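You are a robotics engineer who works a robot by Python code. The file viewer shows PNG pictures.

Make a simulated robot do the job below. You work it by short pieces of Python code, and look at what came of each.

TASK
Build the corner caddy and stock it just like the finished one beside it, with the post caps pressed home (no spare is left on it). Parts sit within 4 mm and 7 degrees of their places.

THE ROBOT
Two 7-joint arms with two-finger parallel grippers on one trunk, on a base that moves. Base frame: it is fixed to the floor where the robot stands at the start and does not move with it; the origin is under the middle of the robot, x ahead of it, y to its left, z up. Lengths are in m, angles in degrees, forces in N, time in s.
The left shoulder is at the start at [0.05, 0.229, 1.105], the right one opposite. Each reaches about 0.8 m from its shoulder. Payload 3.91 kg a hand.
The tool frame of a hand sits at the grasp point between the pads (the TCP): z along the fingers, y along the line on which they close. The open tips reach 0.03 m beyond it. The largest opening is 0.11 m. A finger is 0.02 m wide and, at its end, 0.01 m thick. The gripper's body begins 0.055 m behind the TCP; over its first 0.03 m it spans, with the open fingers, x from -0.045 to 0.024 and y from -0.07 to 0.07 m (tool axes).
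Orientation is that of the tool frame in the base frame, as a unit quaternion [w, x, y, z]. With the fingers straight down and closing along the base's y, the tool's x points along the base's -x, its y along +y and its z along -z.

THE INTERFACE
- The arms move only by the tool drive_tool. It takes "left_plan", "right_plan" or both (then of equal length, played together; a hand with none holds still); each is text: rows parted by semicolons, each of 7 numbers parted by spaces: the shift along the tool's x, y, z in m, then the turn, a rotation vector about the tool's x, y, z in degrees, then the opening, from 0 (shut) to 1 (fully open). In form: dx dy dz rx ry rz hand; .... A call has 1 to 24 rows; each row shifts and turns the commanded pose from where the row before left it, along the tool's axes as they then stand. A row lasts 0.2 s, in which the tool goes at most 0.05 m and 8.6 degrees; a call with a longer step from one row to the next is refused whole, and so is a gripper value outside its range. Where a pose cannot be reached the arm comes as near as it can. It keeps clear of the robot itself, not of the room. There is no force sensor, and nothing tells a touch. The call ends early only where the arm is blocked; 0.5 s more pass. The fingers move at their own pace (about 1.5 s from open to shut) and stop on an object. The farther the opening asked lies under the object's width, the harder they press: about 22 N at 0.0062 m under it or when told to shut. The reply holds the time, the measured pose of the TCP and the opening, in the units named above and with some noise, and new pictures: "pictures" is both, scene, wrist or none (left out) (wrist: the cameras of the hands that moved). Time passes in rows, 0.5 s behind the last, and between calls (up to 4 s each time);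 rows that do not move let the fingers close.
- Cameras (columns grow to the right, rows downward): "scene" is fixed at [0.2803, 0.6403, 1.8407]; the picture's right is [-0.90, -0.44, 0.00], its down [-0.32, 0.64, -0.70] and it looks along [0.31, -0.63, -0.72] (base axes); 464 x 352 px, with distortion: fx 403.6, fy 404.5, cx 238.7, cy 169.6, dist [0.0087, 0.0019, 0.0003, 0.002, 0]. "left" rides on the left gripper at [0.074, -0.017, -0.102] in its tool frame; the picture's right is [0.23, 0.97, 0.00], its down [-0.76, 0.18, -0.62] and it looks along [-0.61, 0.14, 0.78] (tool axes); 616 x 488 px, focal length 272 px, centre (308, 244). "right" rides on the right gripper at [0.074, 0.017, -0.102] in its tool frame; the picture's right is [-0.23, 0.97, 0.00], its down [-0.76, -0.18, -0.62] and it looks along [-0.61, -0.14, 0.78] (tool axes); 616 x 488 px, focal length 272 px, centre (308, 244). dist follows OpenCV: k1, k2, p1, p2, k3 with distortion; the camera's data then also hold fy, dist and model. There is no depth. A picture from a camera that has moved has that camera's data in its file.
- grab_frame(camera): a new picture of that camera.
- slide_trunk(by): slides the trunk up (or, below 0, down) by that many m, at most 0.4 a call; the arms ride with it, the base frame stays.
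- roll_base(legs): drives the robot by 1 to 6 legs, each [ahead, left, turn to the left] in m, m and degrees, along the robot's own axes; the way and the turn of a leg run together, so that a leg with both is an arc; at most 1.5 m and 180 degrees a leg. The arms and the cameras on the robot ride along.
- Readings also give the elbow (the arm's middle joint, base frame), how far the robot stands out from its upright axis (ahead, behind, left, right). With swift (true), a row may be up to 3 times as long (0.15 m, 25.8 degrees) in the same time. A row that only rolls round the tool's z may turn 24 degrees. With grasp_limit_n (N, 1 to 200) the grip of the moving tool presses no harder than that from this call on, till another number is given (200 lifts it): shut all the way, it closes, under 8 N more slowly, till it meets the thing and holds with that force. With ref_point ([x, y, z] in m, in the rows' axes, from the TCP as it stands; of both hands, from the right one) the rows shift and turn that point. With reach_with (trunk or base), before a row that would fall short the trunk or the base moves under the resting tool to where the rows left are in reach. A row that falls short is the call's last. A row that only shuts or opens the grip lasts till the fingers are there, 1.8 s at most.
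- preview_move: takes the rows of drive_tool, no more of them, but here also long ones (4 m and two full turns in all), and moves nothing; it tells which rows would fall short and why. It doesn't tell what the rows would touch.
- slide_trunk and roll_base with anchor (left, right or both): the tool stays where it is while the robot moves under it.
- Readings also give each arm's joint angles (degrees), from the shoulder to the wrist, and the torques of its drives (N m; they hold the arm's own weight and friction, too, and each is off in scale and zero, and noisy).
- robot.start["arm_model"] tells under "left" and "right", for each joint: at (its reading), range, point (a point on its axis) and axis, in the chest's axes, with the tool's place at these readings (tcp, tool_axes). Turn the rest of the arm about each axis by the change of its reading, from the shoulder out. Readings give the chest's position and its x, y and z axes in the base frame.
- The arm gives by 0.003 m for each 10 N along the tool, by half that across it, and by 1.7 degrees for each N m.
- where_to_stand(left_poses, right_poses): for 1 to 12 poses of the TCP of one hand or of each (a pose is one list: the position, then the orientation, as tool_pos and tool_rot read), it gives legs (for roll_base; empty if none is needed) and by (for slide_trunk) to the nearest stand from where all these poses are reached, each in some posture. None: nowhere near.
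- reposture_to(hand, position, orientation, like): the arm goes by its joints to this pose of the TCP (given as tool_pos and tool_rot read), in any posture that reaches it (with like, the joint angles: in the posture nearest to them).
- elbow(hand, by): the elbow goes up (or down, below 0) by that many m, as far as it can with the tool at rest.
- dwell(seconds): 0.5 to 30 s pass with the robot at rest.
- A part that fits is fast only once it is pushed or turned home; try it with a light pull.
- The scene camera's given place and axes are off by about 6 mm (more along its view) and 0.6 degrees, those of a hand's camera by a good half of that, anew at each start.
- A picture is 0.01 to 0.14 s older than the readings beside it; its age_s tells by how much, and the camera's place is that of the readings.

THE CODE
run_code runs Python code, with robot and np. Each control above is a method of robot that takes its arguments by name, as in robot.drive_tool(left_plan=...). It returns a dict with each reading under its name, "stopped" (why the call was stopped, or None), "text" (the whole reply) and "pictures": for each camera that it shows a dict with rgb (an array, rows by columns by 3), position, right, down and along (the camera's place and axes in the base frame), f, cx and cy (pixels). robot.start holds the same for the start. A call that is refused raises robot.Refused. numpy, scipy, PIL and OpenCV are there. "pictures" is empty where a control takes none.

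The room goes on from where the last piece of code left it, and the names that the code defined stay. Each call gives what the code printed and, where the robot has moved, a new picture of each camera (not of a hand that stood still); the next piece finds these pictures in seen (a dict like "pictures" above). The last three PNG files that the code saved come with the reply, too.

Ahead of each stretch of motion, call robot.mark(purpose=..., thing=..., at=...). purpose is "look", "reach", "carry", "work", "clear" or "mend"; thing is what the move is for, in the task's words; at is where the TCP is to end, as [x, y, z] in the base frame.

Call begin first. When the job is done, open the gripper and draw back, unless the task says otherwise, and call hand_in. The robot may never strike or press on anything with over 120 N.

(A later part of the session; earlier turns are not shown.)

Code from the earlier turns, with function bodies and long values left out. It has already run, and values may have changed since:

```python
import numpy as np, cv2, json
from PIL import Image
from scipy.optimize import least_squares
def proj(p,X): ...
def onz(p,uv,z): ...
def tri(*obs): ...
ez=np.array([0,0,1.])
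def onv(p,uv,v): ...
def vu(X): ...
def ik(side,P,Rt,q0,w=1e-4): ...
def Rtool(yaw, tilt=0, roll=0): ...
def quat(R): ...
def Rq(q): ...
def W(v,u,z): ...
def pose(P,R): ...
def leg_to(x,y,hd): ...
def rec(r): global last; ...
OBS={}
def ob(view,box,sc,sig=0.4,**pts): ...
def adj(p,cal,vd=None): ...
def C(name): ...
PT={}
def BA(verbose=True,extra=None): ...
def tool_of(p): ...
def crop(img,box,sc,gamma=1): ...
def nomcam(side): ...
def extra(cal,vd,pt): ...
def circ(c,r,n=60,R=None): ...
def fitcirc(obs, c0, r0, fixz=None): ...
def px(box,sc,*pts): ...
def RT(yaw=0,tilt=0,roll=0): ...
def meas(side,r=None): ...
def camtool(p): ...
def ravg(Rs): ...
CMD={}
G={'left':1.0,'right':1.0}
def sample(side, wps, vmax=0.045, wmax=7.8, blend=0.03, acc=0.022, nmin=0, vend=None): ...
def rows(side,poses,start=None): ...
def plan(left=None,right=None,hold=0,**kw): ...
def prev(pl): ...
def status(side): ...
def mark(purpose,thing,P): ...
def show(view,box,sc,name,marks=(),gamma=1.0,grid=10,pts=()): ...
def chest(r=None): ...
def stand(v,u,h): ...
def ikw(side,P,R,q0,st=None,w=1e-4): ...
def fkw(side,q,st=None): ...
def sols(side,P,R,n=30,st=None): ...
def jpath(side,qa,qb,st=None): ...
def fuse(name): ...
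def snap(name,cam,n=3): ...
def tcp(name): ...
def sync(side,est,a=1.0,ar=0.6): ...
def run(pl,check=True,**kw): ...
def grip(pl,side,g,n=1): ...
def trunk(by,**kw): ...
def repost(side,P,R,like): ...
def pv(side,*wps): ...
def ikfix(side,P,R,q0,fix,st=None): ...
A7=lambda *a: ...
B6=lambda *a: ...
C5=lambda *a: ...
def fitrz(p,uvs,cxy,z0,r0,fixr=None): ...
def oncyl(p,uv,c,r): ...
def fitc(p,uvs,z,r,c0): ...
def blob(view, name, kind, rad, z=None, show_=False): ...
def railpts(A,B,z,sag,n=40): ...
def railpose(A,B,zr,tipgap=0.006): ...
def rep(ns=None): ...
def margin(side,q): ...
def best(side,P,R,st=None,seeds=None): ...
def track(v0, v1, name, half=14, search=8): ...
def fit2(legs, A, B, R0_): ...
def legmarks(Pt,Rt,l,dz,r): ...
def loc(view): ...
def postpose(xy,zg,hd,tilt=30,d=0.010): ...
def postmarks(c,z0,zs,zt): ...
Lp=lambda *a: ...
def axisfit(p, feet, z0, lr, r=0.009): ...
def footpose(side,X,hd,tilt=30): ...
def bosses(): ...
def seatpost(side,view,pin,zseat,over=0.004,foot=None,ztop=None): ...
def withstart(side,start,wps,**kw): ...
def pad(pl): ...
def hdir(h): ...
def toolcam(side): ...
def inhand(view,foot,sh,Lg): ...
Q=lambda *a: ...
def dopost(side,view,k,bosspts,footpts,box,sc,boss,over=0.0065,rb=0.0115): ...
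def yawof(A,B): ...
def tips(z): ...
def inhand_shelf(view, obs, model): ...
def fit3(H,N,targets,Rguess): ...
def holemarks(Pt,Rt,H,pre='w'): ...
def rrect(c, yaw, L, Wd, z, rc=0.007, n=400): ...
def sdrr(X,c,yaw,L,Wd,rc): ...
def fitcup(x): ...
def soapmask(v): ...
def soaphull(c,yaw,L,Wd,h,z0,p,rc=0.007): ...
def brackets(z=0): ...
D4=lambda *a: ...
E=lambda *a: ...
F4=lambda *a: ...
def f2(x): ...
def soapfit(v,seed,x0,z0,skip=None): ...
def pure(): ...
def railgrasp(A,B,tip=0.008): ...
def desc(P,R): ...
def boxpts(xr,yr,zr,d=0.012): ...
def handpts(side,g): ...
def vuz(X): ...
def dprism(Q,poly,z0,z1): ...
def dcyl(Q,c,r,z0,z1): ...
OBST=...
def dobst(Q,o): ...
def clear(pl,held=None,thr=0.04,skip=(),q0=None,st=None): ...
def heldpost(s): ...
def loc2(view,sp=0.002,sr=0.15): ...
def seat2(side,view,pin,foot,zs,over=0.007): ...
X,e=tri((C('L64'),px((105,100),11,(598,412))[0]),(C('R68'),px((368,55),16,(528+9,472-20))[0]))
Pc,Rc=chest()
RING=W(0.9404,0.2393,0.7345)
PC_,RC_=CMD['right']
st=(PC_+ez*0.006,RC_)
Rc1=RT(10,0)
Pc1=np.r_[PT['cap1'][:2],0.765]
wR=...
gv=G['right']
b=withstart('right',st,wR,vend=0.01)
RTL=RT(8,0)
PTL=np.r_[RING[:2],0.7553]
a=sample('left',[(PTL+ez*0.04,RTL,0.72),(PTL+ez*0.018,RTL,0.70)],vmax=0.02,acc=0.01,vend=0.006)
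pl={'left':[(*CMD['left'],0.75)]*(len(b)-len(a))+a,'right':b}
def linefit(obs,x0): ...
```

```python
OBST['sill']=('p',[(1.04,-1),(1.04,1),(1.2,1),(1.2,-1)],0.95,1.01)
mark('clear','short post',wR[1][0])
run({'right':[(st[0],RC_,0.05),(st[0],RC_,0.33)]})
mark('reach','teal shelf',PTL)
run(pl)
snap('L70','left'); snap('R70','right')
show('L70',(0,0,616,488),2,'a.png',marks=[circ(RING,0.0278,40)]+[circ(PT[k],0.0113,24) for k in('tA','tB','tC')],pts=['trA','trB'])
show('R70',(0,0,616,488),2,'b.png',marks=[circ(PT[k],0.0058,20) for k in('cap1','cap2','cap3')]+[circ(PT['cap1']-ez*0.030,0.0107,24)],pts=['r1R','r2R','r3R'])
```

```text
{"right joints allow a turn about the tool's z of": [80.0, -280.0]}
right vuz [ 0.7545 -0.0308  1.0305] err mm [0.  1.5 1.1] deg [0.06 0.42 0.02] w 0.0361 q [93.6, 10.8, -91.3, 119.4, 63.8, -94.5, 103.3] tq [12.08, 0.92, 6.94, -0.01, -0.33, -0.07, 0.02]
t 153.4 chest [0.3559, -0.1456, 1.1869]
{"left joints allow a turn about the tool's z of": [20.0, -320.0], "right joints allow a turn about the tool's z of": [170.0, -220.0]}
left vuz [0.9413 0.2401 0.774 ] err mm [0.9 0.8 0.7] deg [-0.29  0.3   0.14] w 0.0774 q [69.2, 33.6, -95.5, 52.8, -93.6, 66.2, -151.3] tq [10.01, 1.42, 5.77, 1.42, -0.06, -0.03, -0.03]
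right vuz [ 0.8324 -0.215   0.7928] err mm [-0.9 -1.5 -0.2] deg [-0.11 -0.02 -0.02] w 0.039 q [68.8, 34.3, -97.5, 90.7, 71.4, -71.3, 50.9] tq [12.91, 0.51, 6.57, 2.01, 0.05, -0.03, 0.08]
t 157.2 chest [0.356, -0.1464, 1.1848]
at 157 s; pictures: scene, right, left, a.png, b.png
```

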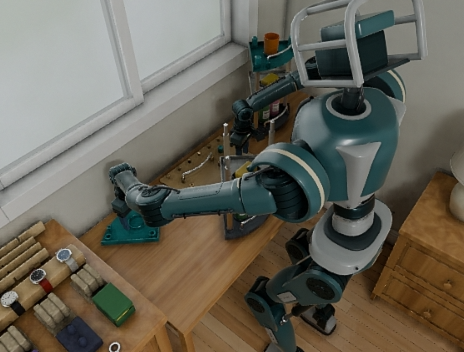

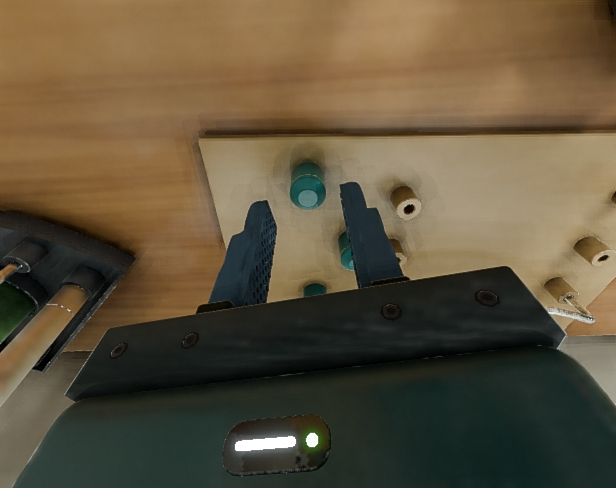

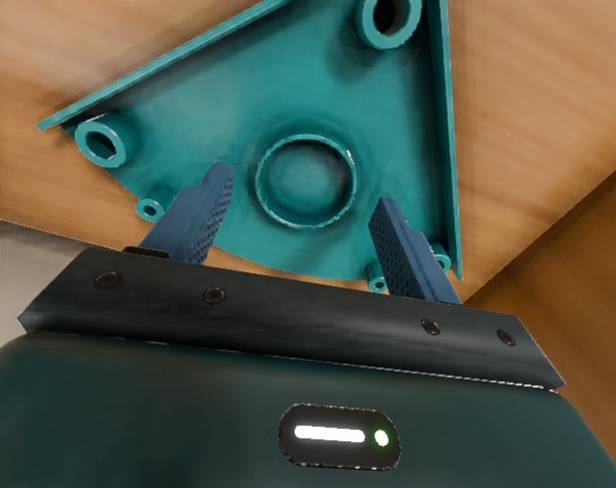

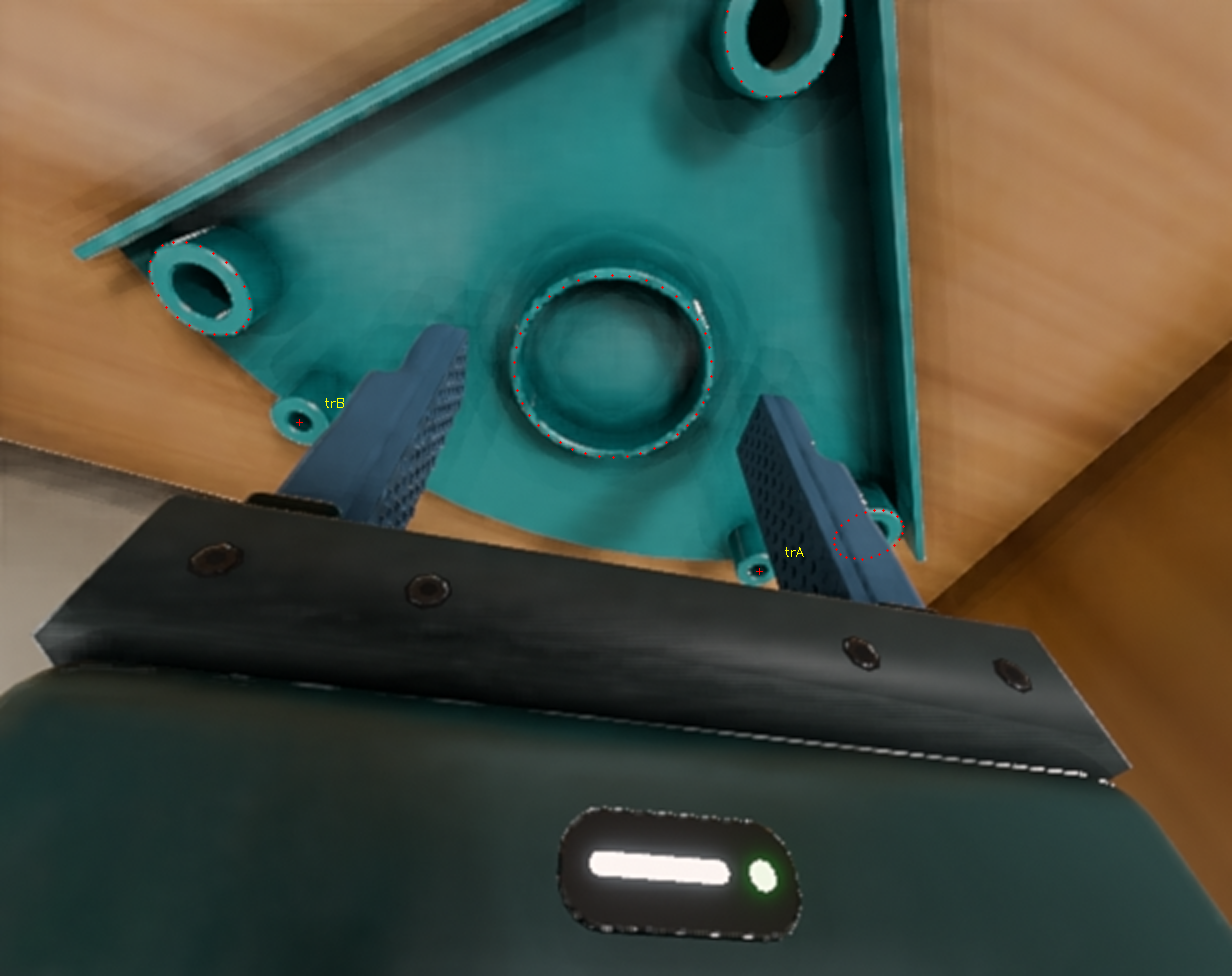

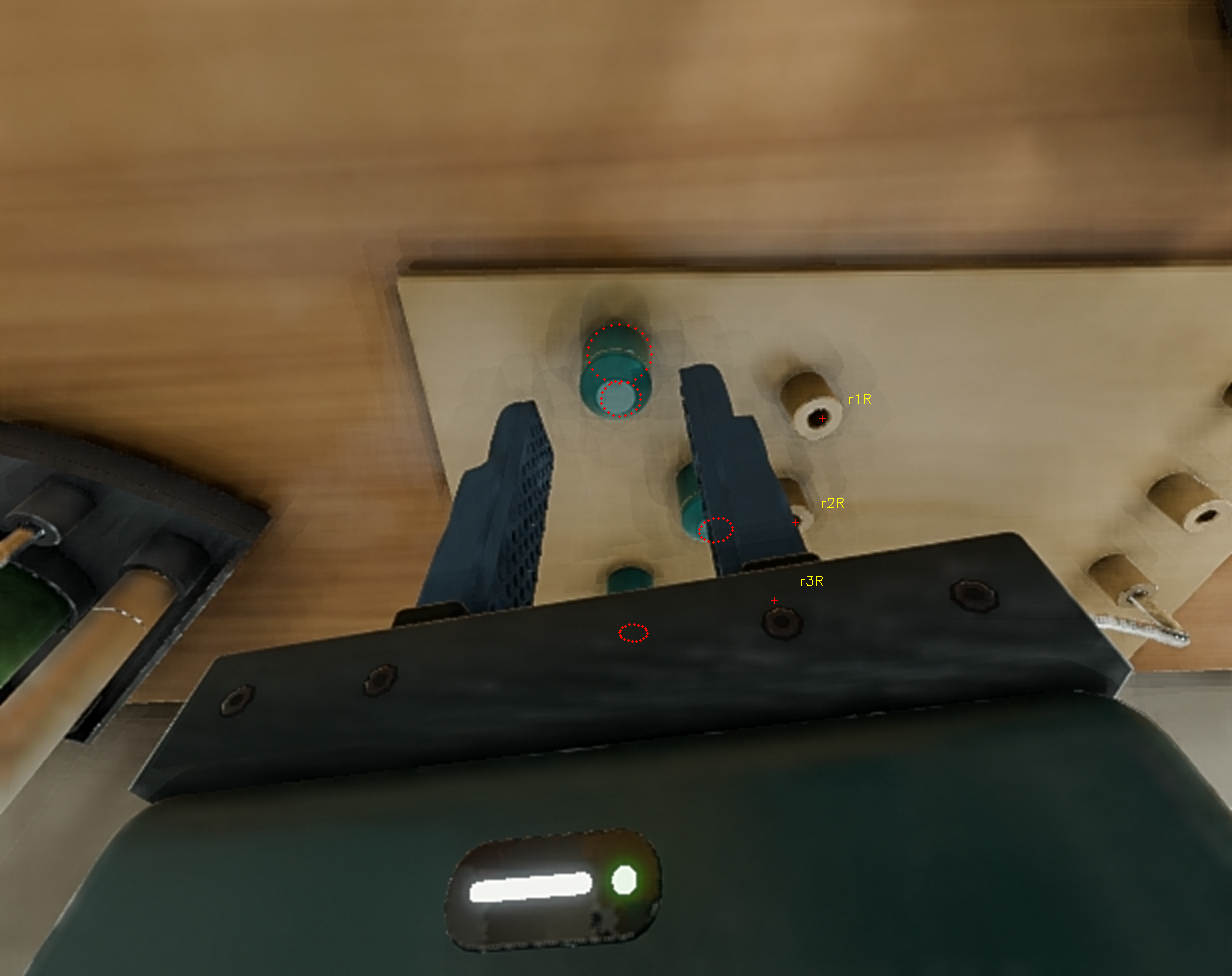

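```python
ob('L70',(0,0),2,0.5,tB=(201,289),trB=(299,421),trA=(758,570))
PT['ring']=RING.copy(); ob('L70',(0,0),2,0.5,ring=(612,364))
OBS.pop(('L70','ring'))
el=loc('L70'); print(vu(el[0]),vu(CMD['left'][0]))
ob('R70',(0,0),2,0.5,r1R=(818,418),cap1=(616,398),r2L=(1207,516))
er=loc('R70'); print(vu(er[0]),vu(CMD['right'][0]))
cc=onz(C('R70'),(308,199),0.7539); print(vu(cc))
sync('left',el,1,0.6); sync('right',er,1,0.6)
PTL=np.r_[RING[:2],0.7547]; Pc1=np.r_[cc[:2],0.7645]
pl=plan(left=[(PTL,RTL,0.62)],right=[(Pc1,Rc1,0.28)],vmax=0.012,acc=0.008,vend=0.003)
run(pl)
snap('L71','left'); snap('R71','right')
show('L71',(0,0,616,330),2,'a.png',marks=[circ(RING,0.0278,40)]+[circ(PT[k],0.0113,24) for k in('tA','tB','tC')],pts=['trA','trB'])
show('R71',(240,150,380,290),7,'b.png',marks=[circ(cc,0.0058,20),circ(cc-ez*0.030,0.0107,24)])
```

```text
L70 shift [0.1 0.4 0.6] res {'tB': 0.2, 'trB': 0.1, 'trA': 0.2}
[0.9414 0.2399 0.7742] [0.9404 0.2393 0.7733]
R70 shift [0.4 1.2 0. ] res {'r1R': 0.4, 'cap1': 0.3, 'r2L': 0.6}
[ 0.8335 -0.2142  0.7934] [ 0.8333 -0.2135  0.793 ]
[ 0.8334 -0.2137  0.7539]
{"left joints allow a turn about the tool's z of": [20.0, -320.0], "right joints allow a turn about the tool's z of": [130.0, -220.0]}
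left vuz [0.9396 0.2388 0.7559] err mm [-0.8 -0.5  1.2] deg [-0.09 -0.13  0.03] w 0.0682 q [67.2, 32.1, -95.7, 50.2, -94.0, 64.0, -152.1] tq [9.69, 1.16, 5.23, 1.16, -0.15, -0.12, -0.02]
right vuz [ 0.8326 -0.2141  0.7634] err mm [-0.8 -0.4 -1.1] deg [-0.14  0.09 -0.02] w 0.0313 q [65.7, 32.3, -98.2, 86.6, 69.5, -68.5, 50.0] tq [13.5, 1.39, 6.3, 2.2, 0.09, 0.03, 0.06]
t 158.7 chest [0.356, -0.1464, 1.1848]
at 159 s; pictures: scene, right, left, a.png, b.png
```

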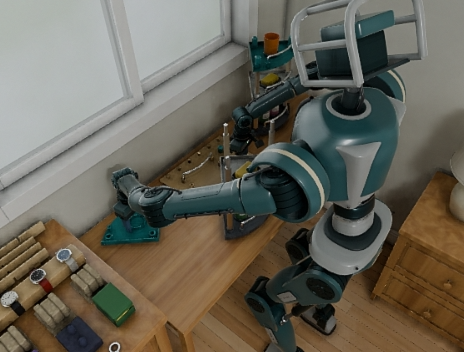

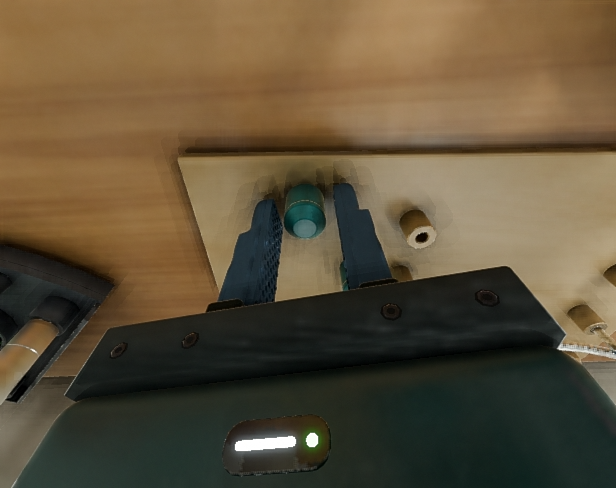

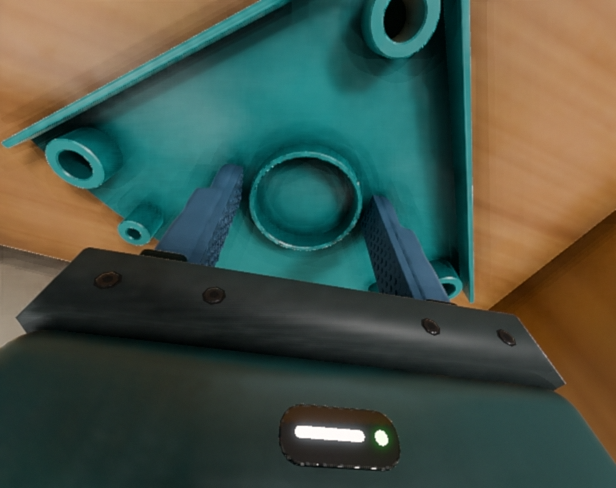

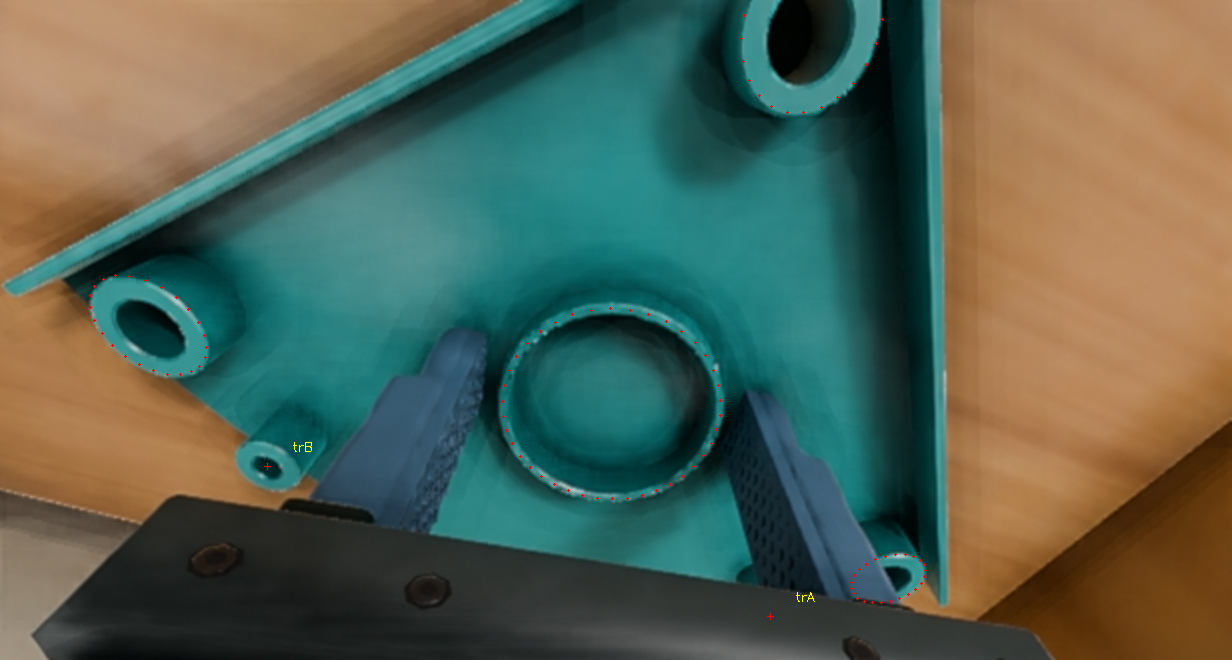

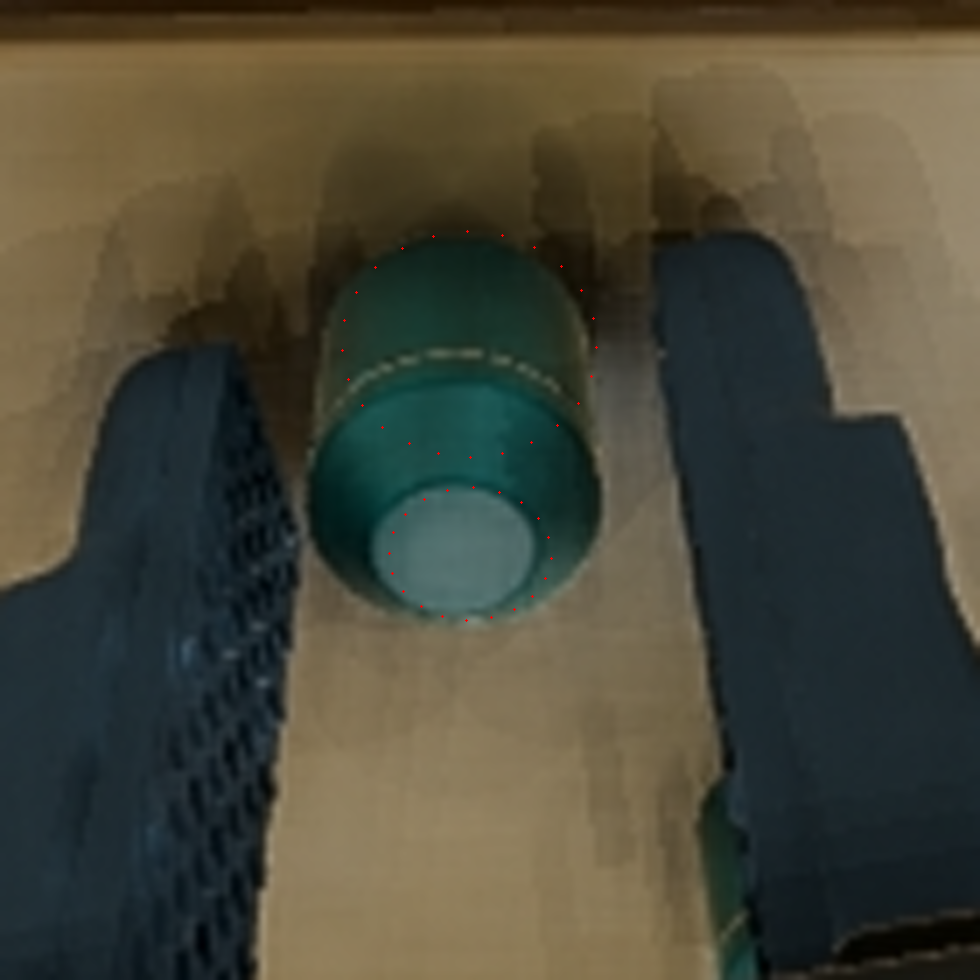

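```python
ob('R71',(0,0),1,0.3,cap1=(304.7,228.6)); ob('R71',(0,0),1,0.5,r1R=(421.5,237.5))
Pt,Rt=loc('R71'); d=(PT['cap1']-Pt)@Rt; print(d)
Pc1b=CMD['right'][0]+Rc1@np.array([0,d[1],0])
PTL=CMD['left'][0]
run({'left':[(PTL,RTL,0.57),(PTL,RTL,0.54),(PTL,RTL,0.42)],'right':[(Pc1b,Rc1,0.24),(Pc1b,Rc1,0.22),(Pc1b,Rc1,0.08)]})
snap('L72','left'); snap('R72','right')
show('L72',(0,0,616,330),2,'a.png',marks=[circ(RING,0.0278,40)]+[circ(PT[k],0.0113,24) for k in('tA','tB','tC')],pts=['trA','trB'])
show('R72',(240,150,380,290),7,'b.png',marks=[circ(cc,0.0058,20),circ(cc-ez*0.030,0.0107,24)])
```

```text
R71 shift [0.4 1.3 0.1] res {'cap1': 0.2, 'r1R': 0.4}
[ 0.0003 -0.0013  0.0097]
{"left joints allow a turn about the tool's z of": [20.0, -320.0], "right joints allow a turn about the tool's z of": [130.0, -220.0]}
left vuz [0.9396 0.239  0.7559] err mm [-0.8 -0.3  1.2] deg [-0.09 -0.13  0.03] w 0.0567 q [67.2, 32.1, -95.7, 50.2, -94.1, 64.0, -152.1] tq [9.67, 1.18, 5.45, 1.37, -0.04, -0.03, -0.05]
right vuz [ 0.8324 -0.2132  0.7635] err mm [-1.2  1.8 -1. ] deg [-0.14  0.09 -0.02] w 0.0205 q [65.7, 32.4, -98.1, 86.5, 69.6, -68.5, 49.8] tq [12.94, 0.41, 6.12, 2.11, 0.08, 0.04, 0.06]
t 159.6 chest [0.356, -0.1464, 1.1848]
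at 160 s; pictures: scene, right, left, a.png, b.png
```

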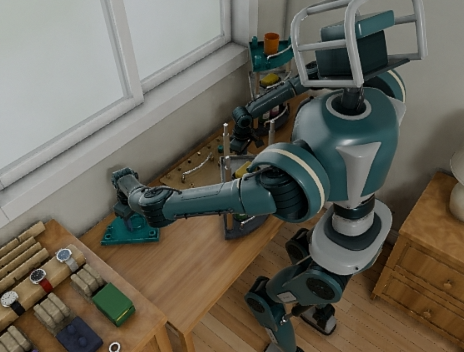

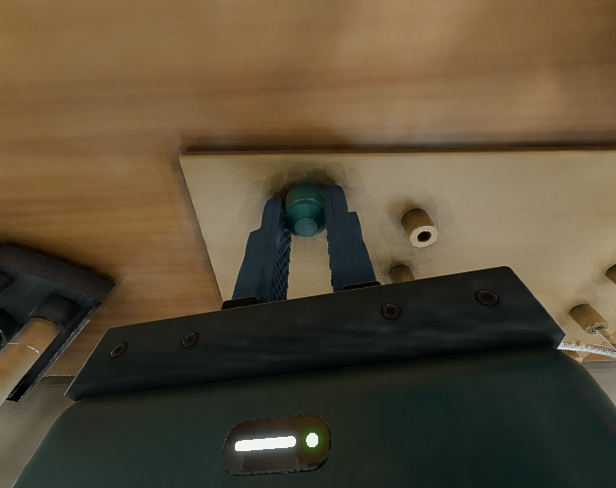

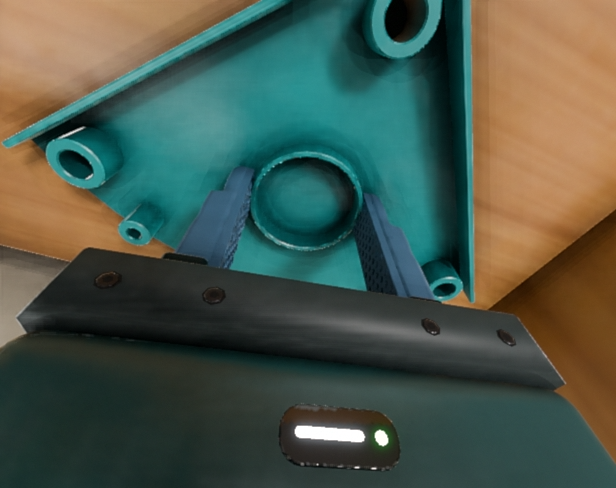

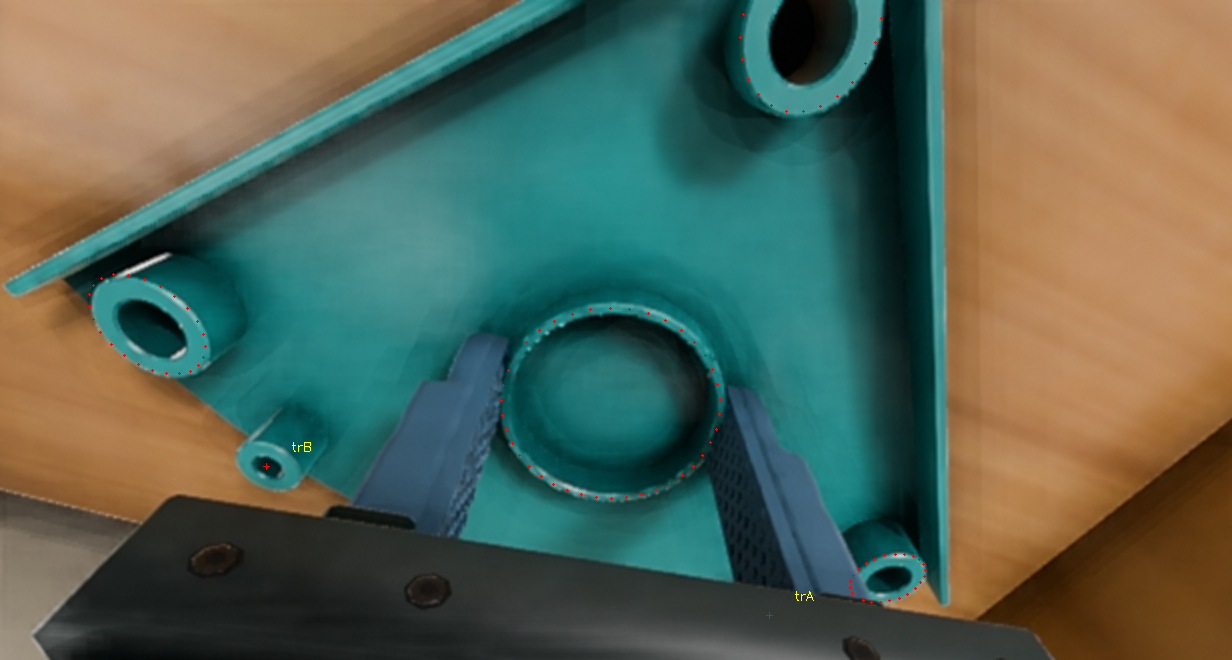

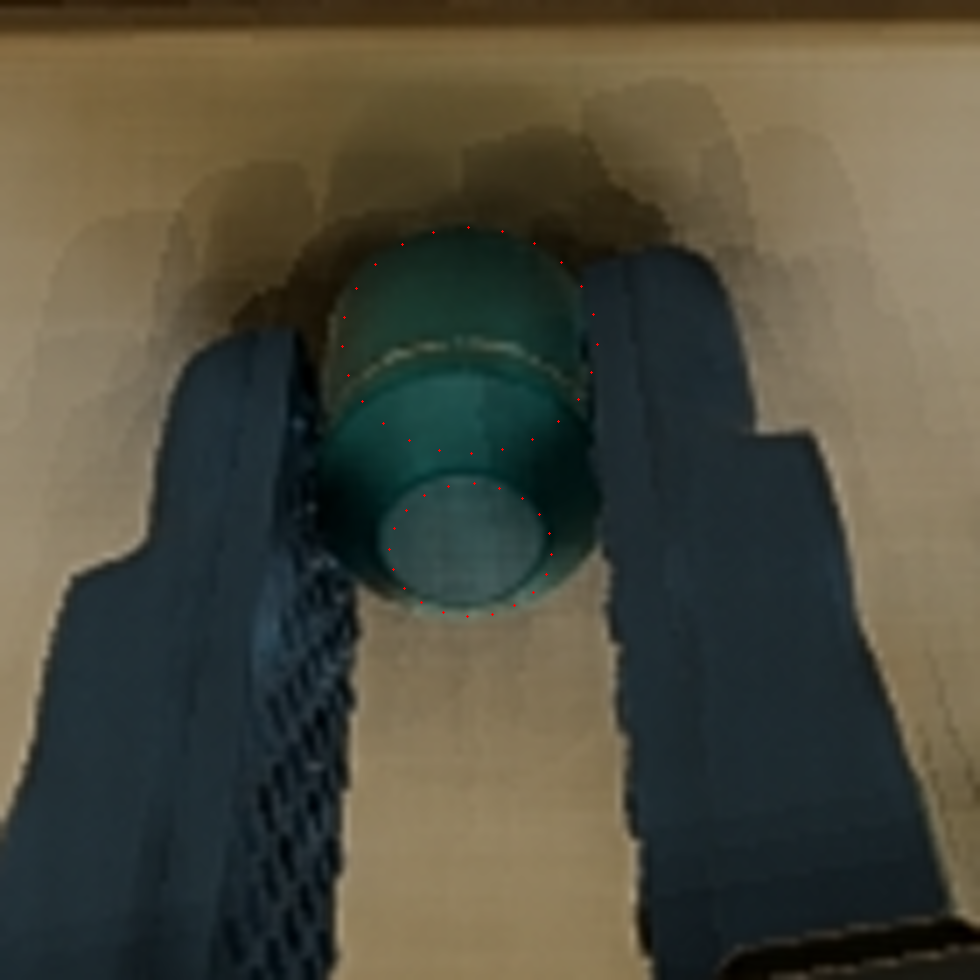

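```python
ob('R72',(240,150),7,0.3,cap1=(462,541)); ob('R72',(0,0),1,0.5,r1R=(423.5,236))
Pt,Rt=loc('R72'); CAPT=(PT['cap1']-Pt)@Rt; CAPB=(PT['cap1']-ez*0.030-Pt)@Rt; print(CAPT,CAPB)
OBST.pop('cap1',None)
POBS,ROBS=W(0.70,-0.29,1.078),RT(78,50)
P0=CMD['right'][0]
wR=[(P0+ez*0.05,Rc1,0.08),(W(0.79,-0.26,0.93),RT(35,18),0.08),(POBS,ROBS,0.08)]
b=sample('right',wR)
a=sample('left',[(PTL+ez*0.03,RTL,0.42)],vmax=0.012,acc=0.005)
pl=pad({'left':a,'right':b})
clear(pl,thr=0.06)
mark('carry','teal shelf',PTL+ez*0.03)
run(pl)
snap('L73','left'); snap('R73','right')
a=show('L72',(0,0,616,330),2,None); b=show('L73',(0,0,616,330),2,None); Image.fromarray(np.vstack([a,b])).save('a.png')
mk=[]
for k in 'ABC':
    mk+=postmarks(PT['mw'+k],0.9256,0.9256+0.1115,0.9256+0.1115+0.0375)
show('R73',(0,0,616,488),2,'b.png',marks=mk)
```

```text
R72 shift [ 0.9  0.7 -0.1] res {'cap1': 0.2, 'r1R': 0.3}
[ 0.001  -0.0004  0.0096] [ 0.001  -0.0004  0.0396]
left n 14 end q [  70.   35.  -96.   55.  -94.   67. -150.] min margin 20 elbow [0.677 0.324 1.093]
right n 14 end q [ 86.  95. -83. 134. 129. -55. -50.] min margin 9 elbow [ 0.424 -0.605  1.188]
arms (0.333, 0, 'cam', 'body')
   ('right', 'fing', 'cap2') (0.038, 0)
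   ('right', 'fing', 'r1R') (0.042, 0)
   ('left', 'body', 'sill') (0.048, 13)
   ('left', 'fore', 'sill') (0.048, 13)
   ('left', 'body', 'wall') (0.056, 13)
   ('left', 'fore', 'wall') (0.056, 13)
{"left joints allow a turn about the tool's z of": [20.0, -320.0], "right joints allow a turn about the tool's z of": [220.0, -120.0]}
left vuz [0.9398 0.2406 0.7832] err mm [-0.6  1.3 -1.5] deg [-0.09 -0.13  0.03] w 0.0567 q [70.0, 34.8, -95.6, 55.6, -94.4, 66.7, -149.7] tq [10.47, 1.01, 6.82, 1.51, -0.06, -0.05, -0.07]
right vuz [ 0.6993 -0.2895  1.0778] err mm [-0.7  0.5 -0.2] deg [ 0.19 -0.05 -0.12] w 0.0205 q [81.6, 95.2, -78.9, 134.0, 128.6, -54.3, -50.3] tq [4.52, 1.45, 5.94, 0.29, 0.43, 0.54, 0.09]
t 162.8 chest [0.3569, -0.1453, 1.1863]
at 163 s; pictures: scene, right, left, a.png, b.png
```

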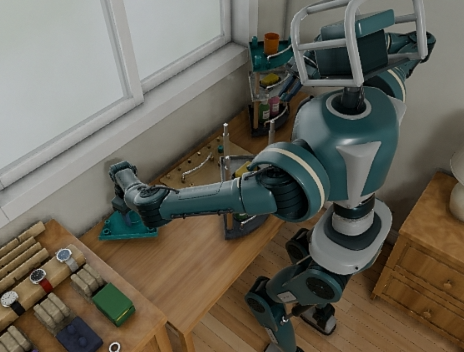

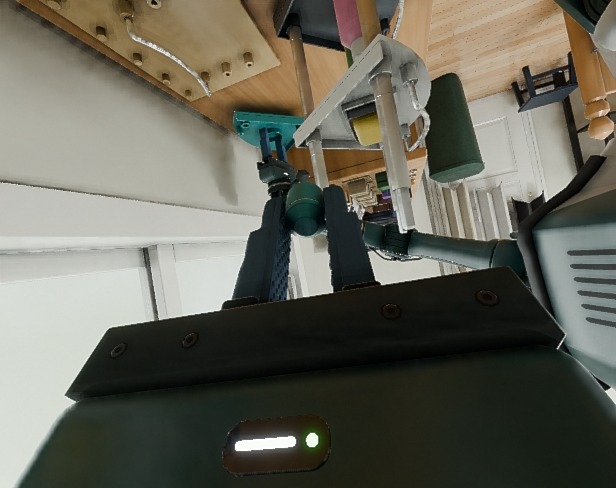

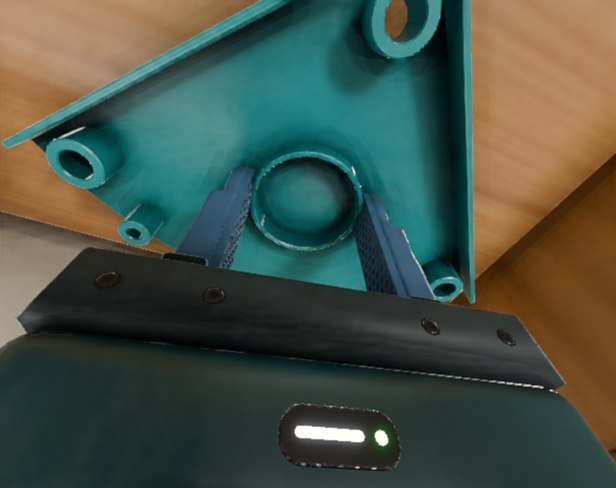

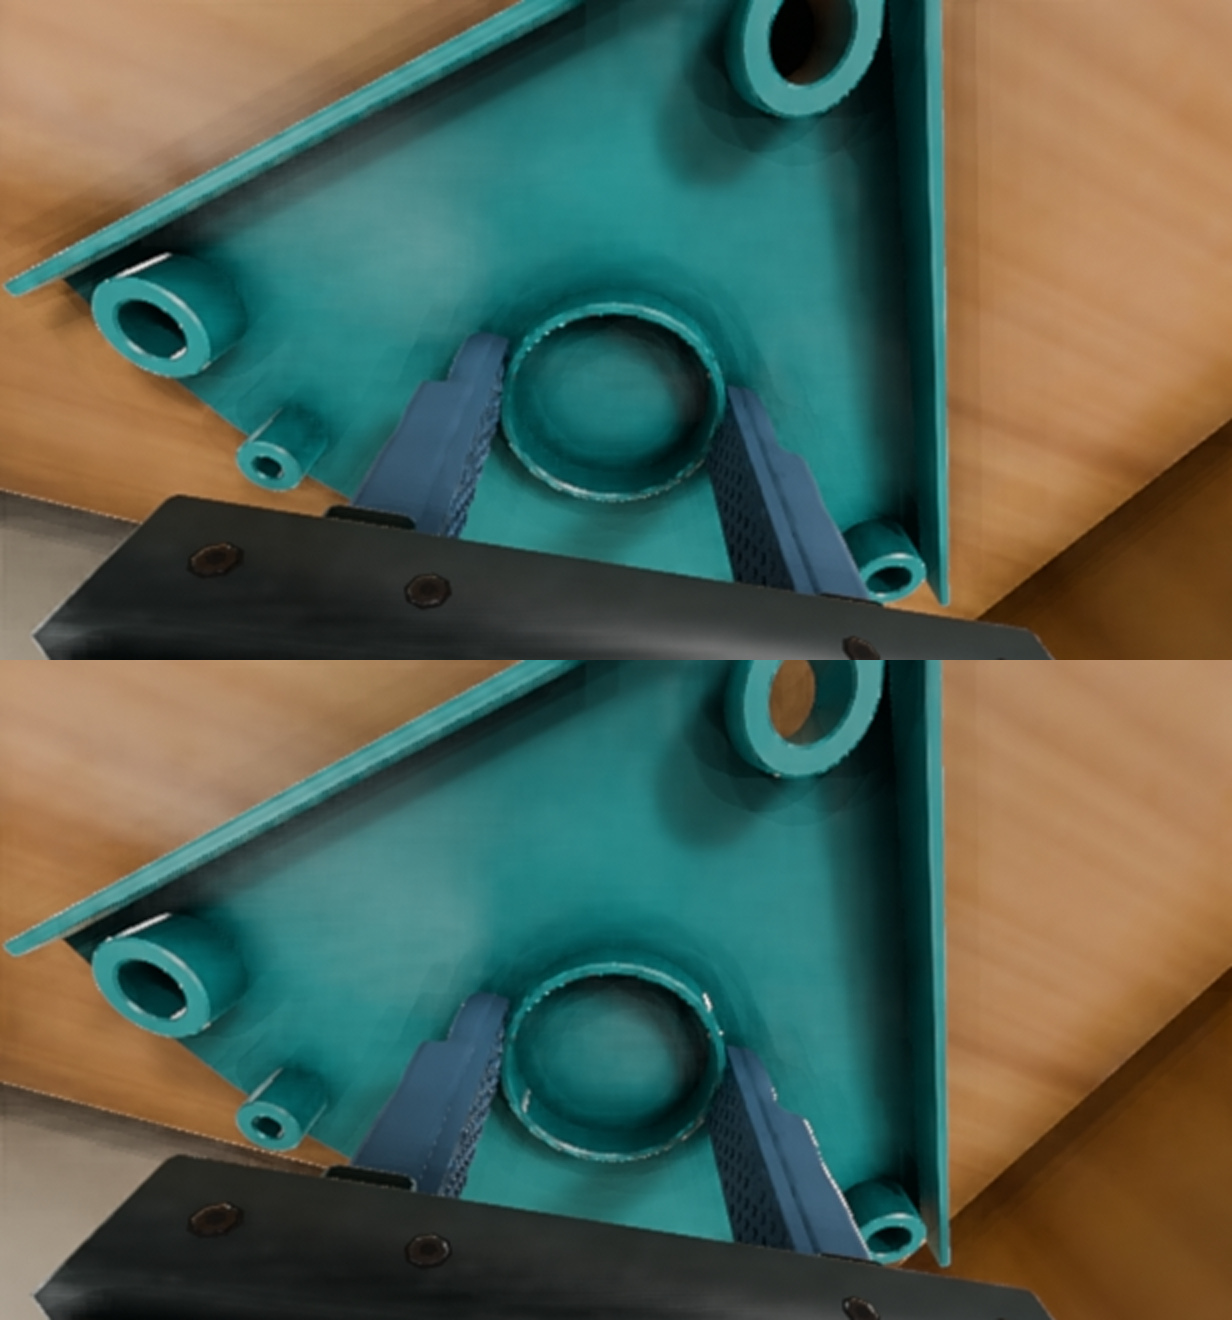

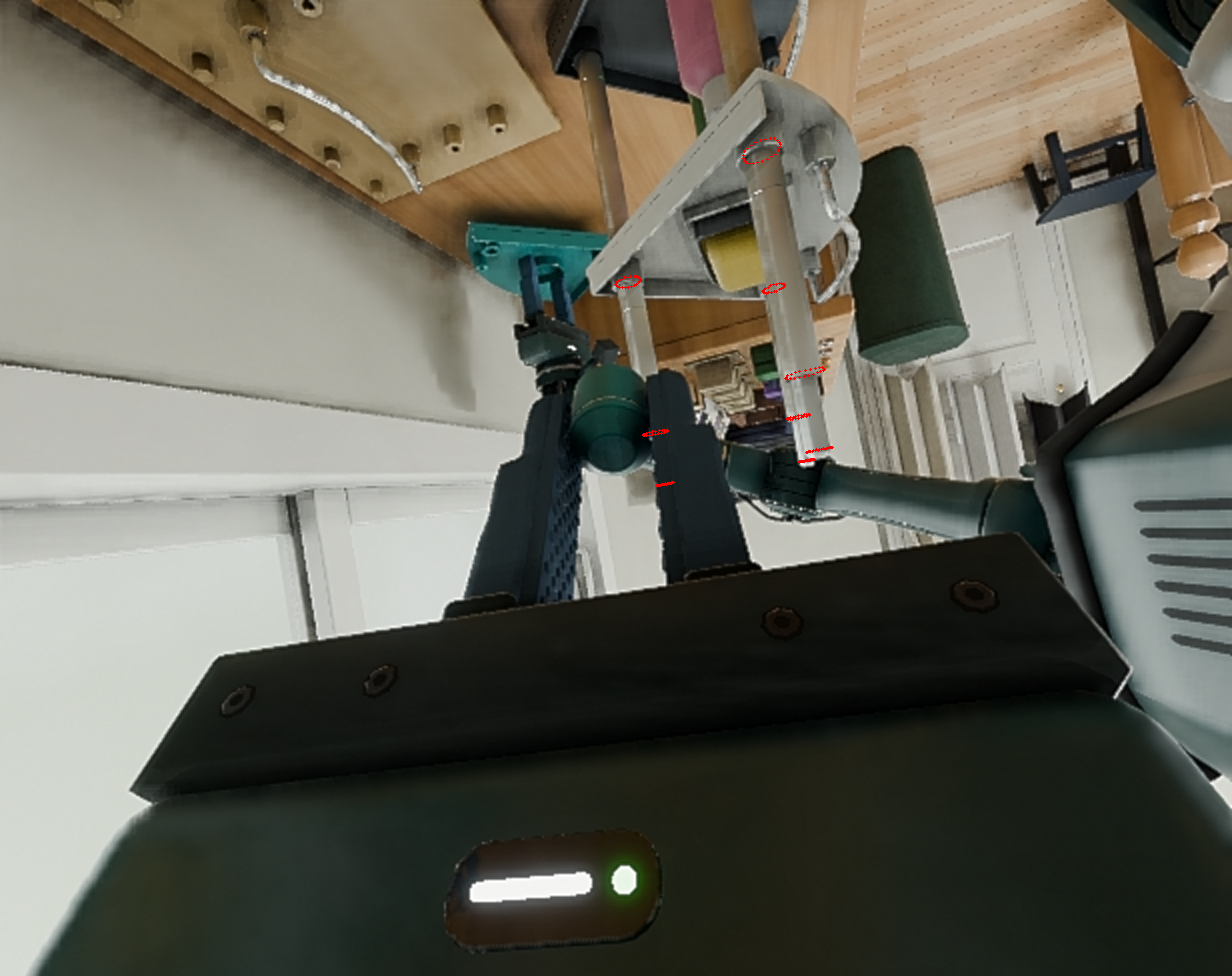

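```python
mk=[]
for k in 'AB':
    mk+=postmarks(PT['mw'+k],0.9256,0.9256+0.1115,0.9256+0.1115+0.0375)
show('R73',(370,165,440,245),12,'a.png',marks=mk)
a=show('L73',(345,0,455,70),8,None,gamma=0.8)
b=show('L73',(40,120,150,250),8,None,gamma=0.8)
Image.fromarray(np.vstack([a,b])).save('b.png')
show('L73',(415,255,480,310),12,'c.png',gamma=0.8)
```

```text
at 163 s; pictures: a.png, b.png, c.png
```

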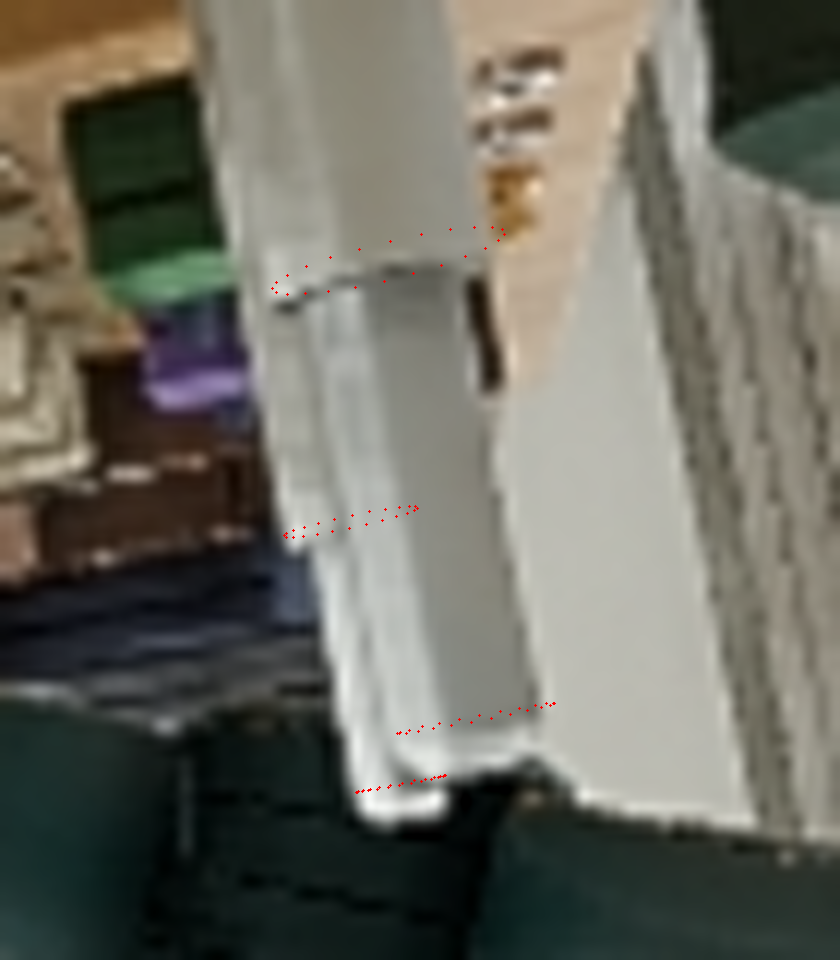

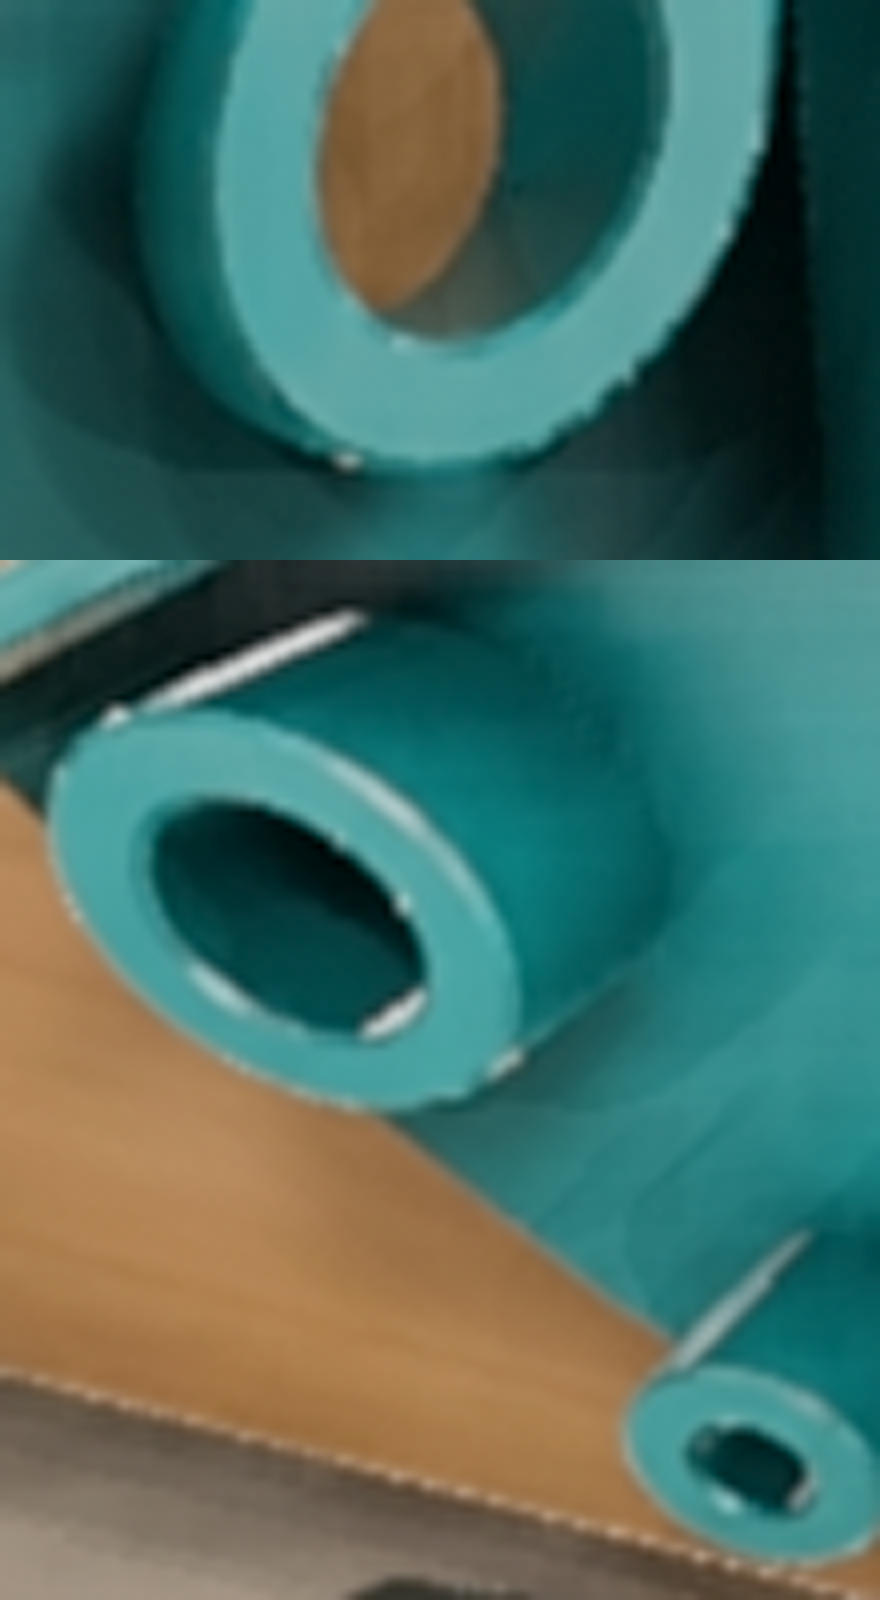

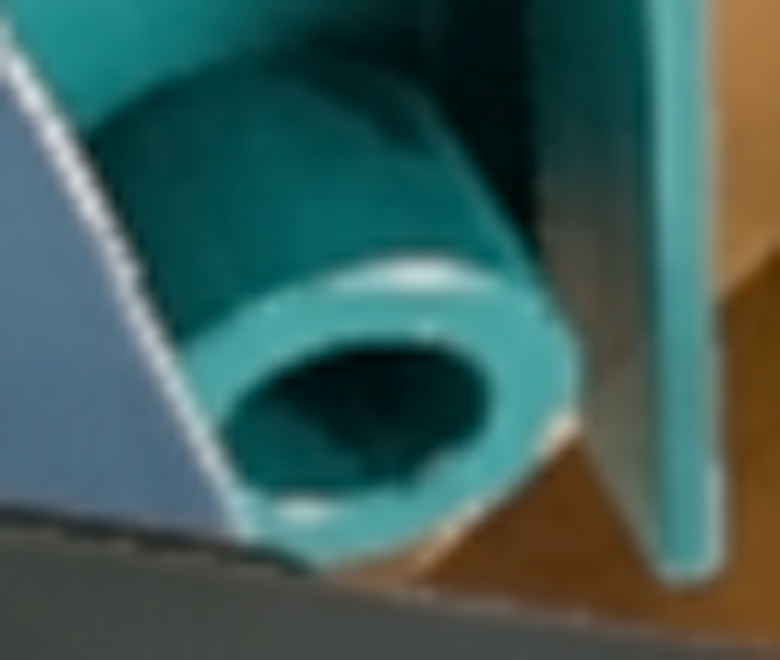

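```python
p=C('L72'); Pt,Rt=tcp('L72')
cC,e1=fitc(p,px((345,0),8,(237,20),(215,170),(240,350),(330,445),(440,465),(560,425),(700,290),(765,140),(780,20)),0.7393,0.0115,PT['tC'])
cC2,e1b=fitc(p,px((345,0),8,(345,20),(312,150),(335,285),(440,352),(560,310),(650,200),(672,50)),0.7393,0.007,PT['tC'])
cB,e2=fitc(p,px((40,120),8,(48,270),(90,170),(200,150),(340,200),(470,320),(522,440),(480,520),(380,550),(230,500),(90,380)),0.7393,0.0115,PT['tB'])
cA,e3=fitc(p,px((415,255),12,(190,350),(300,282),(420,258),(530,285),(582,370),(540,465),(420,550),(330,570)),0.7393,0.0115,PT['tA'])
print(vu(cC-PT['tC'])*1000,vu(cC2-PT['tC'])*1000,vu(cB-PT['tB'])*1000,vu(cA-PT['tA'])*1000,e1,e1b,e2,e3)
obs={'tA':proj(p,cA)[0],'tB':proj(p,cB)[0],'tC':proj(p,cC)[0],'trB':px((40,120),8,(750,905))[0]}
model={k:PT[k] for k in('tA','tB','tC','trA','trB')}; model['ring']=RING
H,N=inhand_shelf('L72',obs,model); print(H,N)
d=lambda a,b:np.linalg.norm((a-b)[:2])*1000
print(d(PT['tA'],PT['tB']),d(PT['tA'],PT['tC']),d(PT['tB'],PT['tC']),'|',d(PT['mwA'],PT['mwB']),d(PT['mwA'],PT['mwC']),d(PT['mwB'],PT['mwC']),'|',d(cA,cB),d(cA,cC),d(cB,cC))
show('R73',(100,0,400,120),5,'a.png',pts=['r1L','r2L','r3R','r3L','r2R','mwC','mwA'])
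```

```text
[0.2955 0.5495 0.0485] [0.6179 0.7038 0.0485] [0.433  0.6804 0.1013] [0.1659 0.7663 0.0738] 0.15753491715372692 0.1611571833358904 0.11180368679247121 0.3898460743183037
shift [0.2841 0.5527 0.0372] [0.038  0.0016 0.0206] res [-0.3  0.  -0.2 -0.4 -0.  -0.1  0.5  0.7]
{'tA': array([-0.0366,  0.0982,  0.0151]), 'tB': array([ 0.0004, -0.1043,  0.0152]), 'tC': array([0.0804, 0.0151, 0.0149]), 'trA': array([-0.0605,  0.0682,  0.0138]), 'trB': array([-0.0328, -0.0844,  0.0139]), 'ring': array([-0.0009,  0.0004,  0.0198])} [-0.0022 -0.0008 -1.    ]
205.92314618943132 143.52342657215212 143.73032855549465 | 205.75306612041342 143.66627827498883 143.79003872974937 | 205.99856294242895 143.57878233191104 143.72475388866434
at 163 s; pictures: a.png
```

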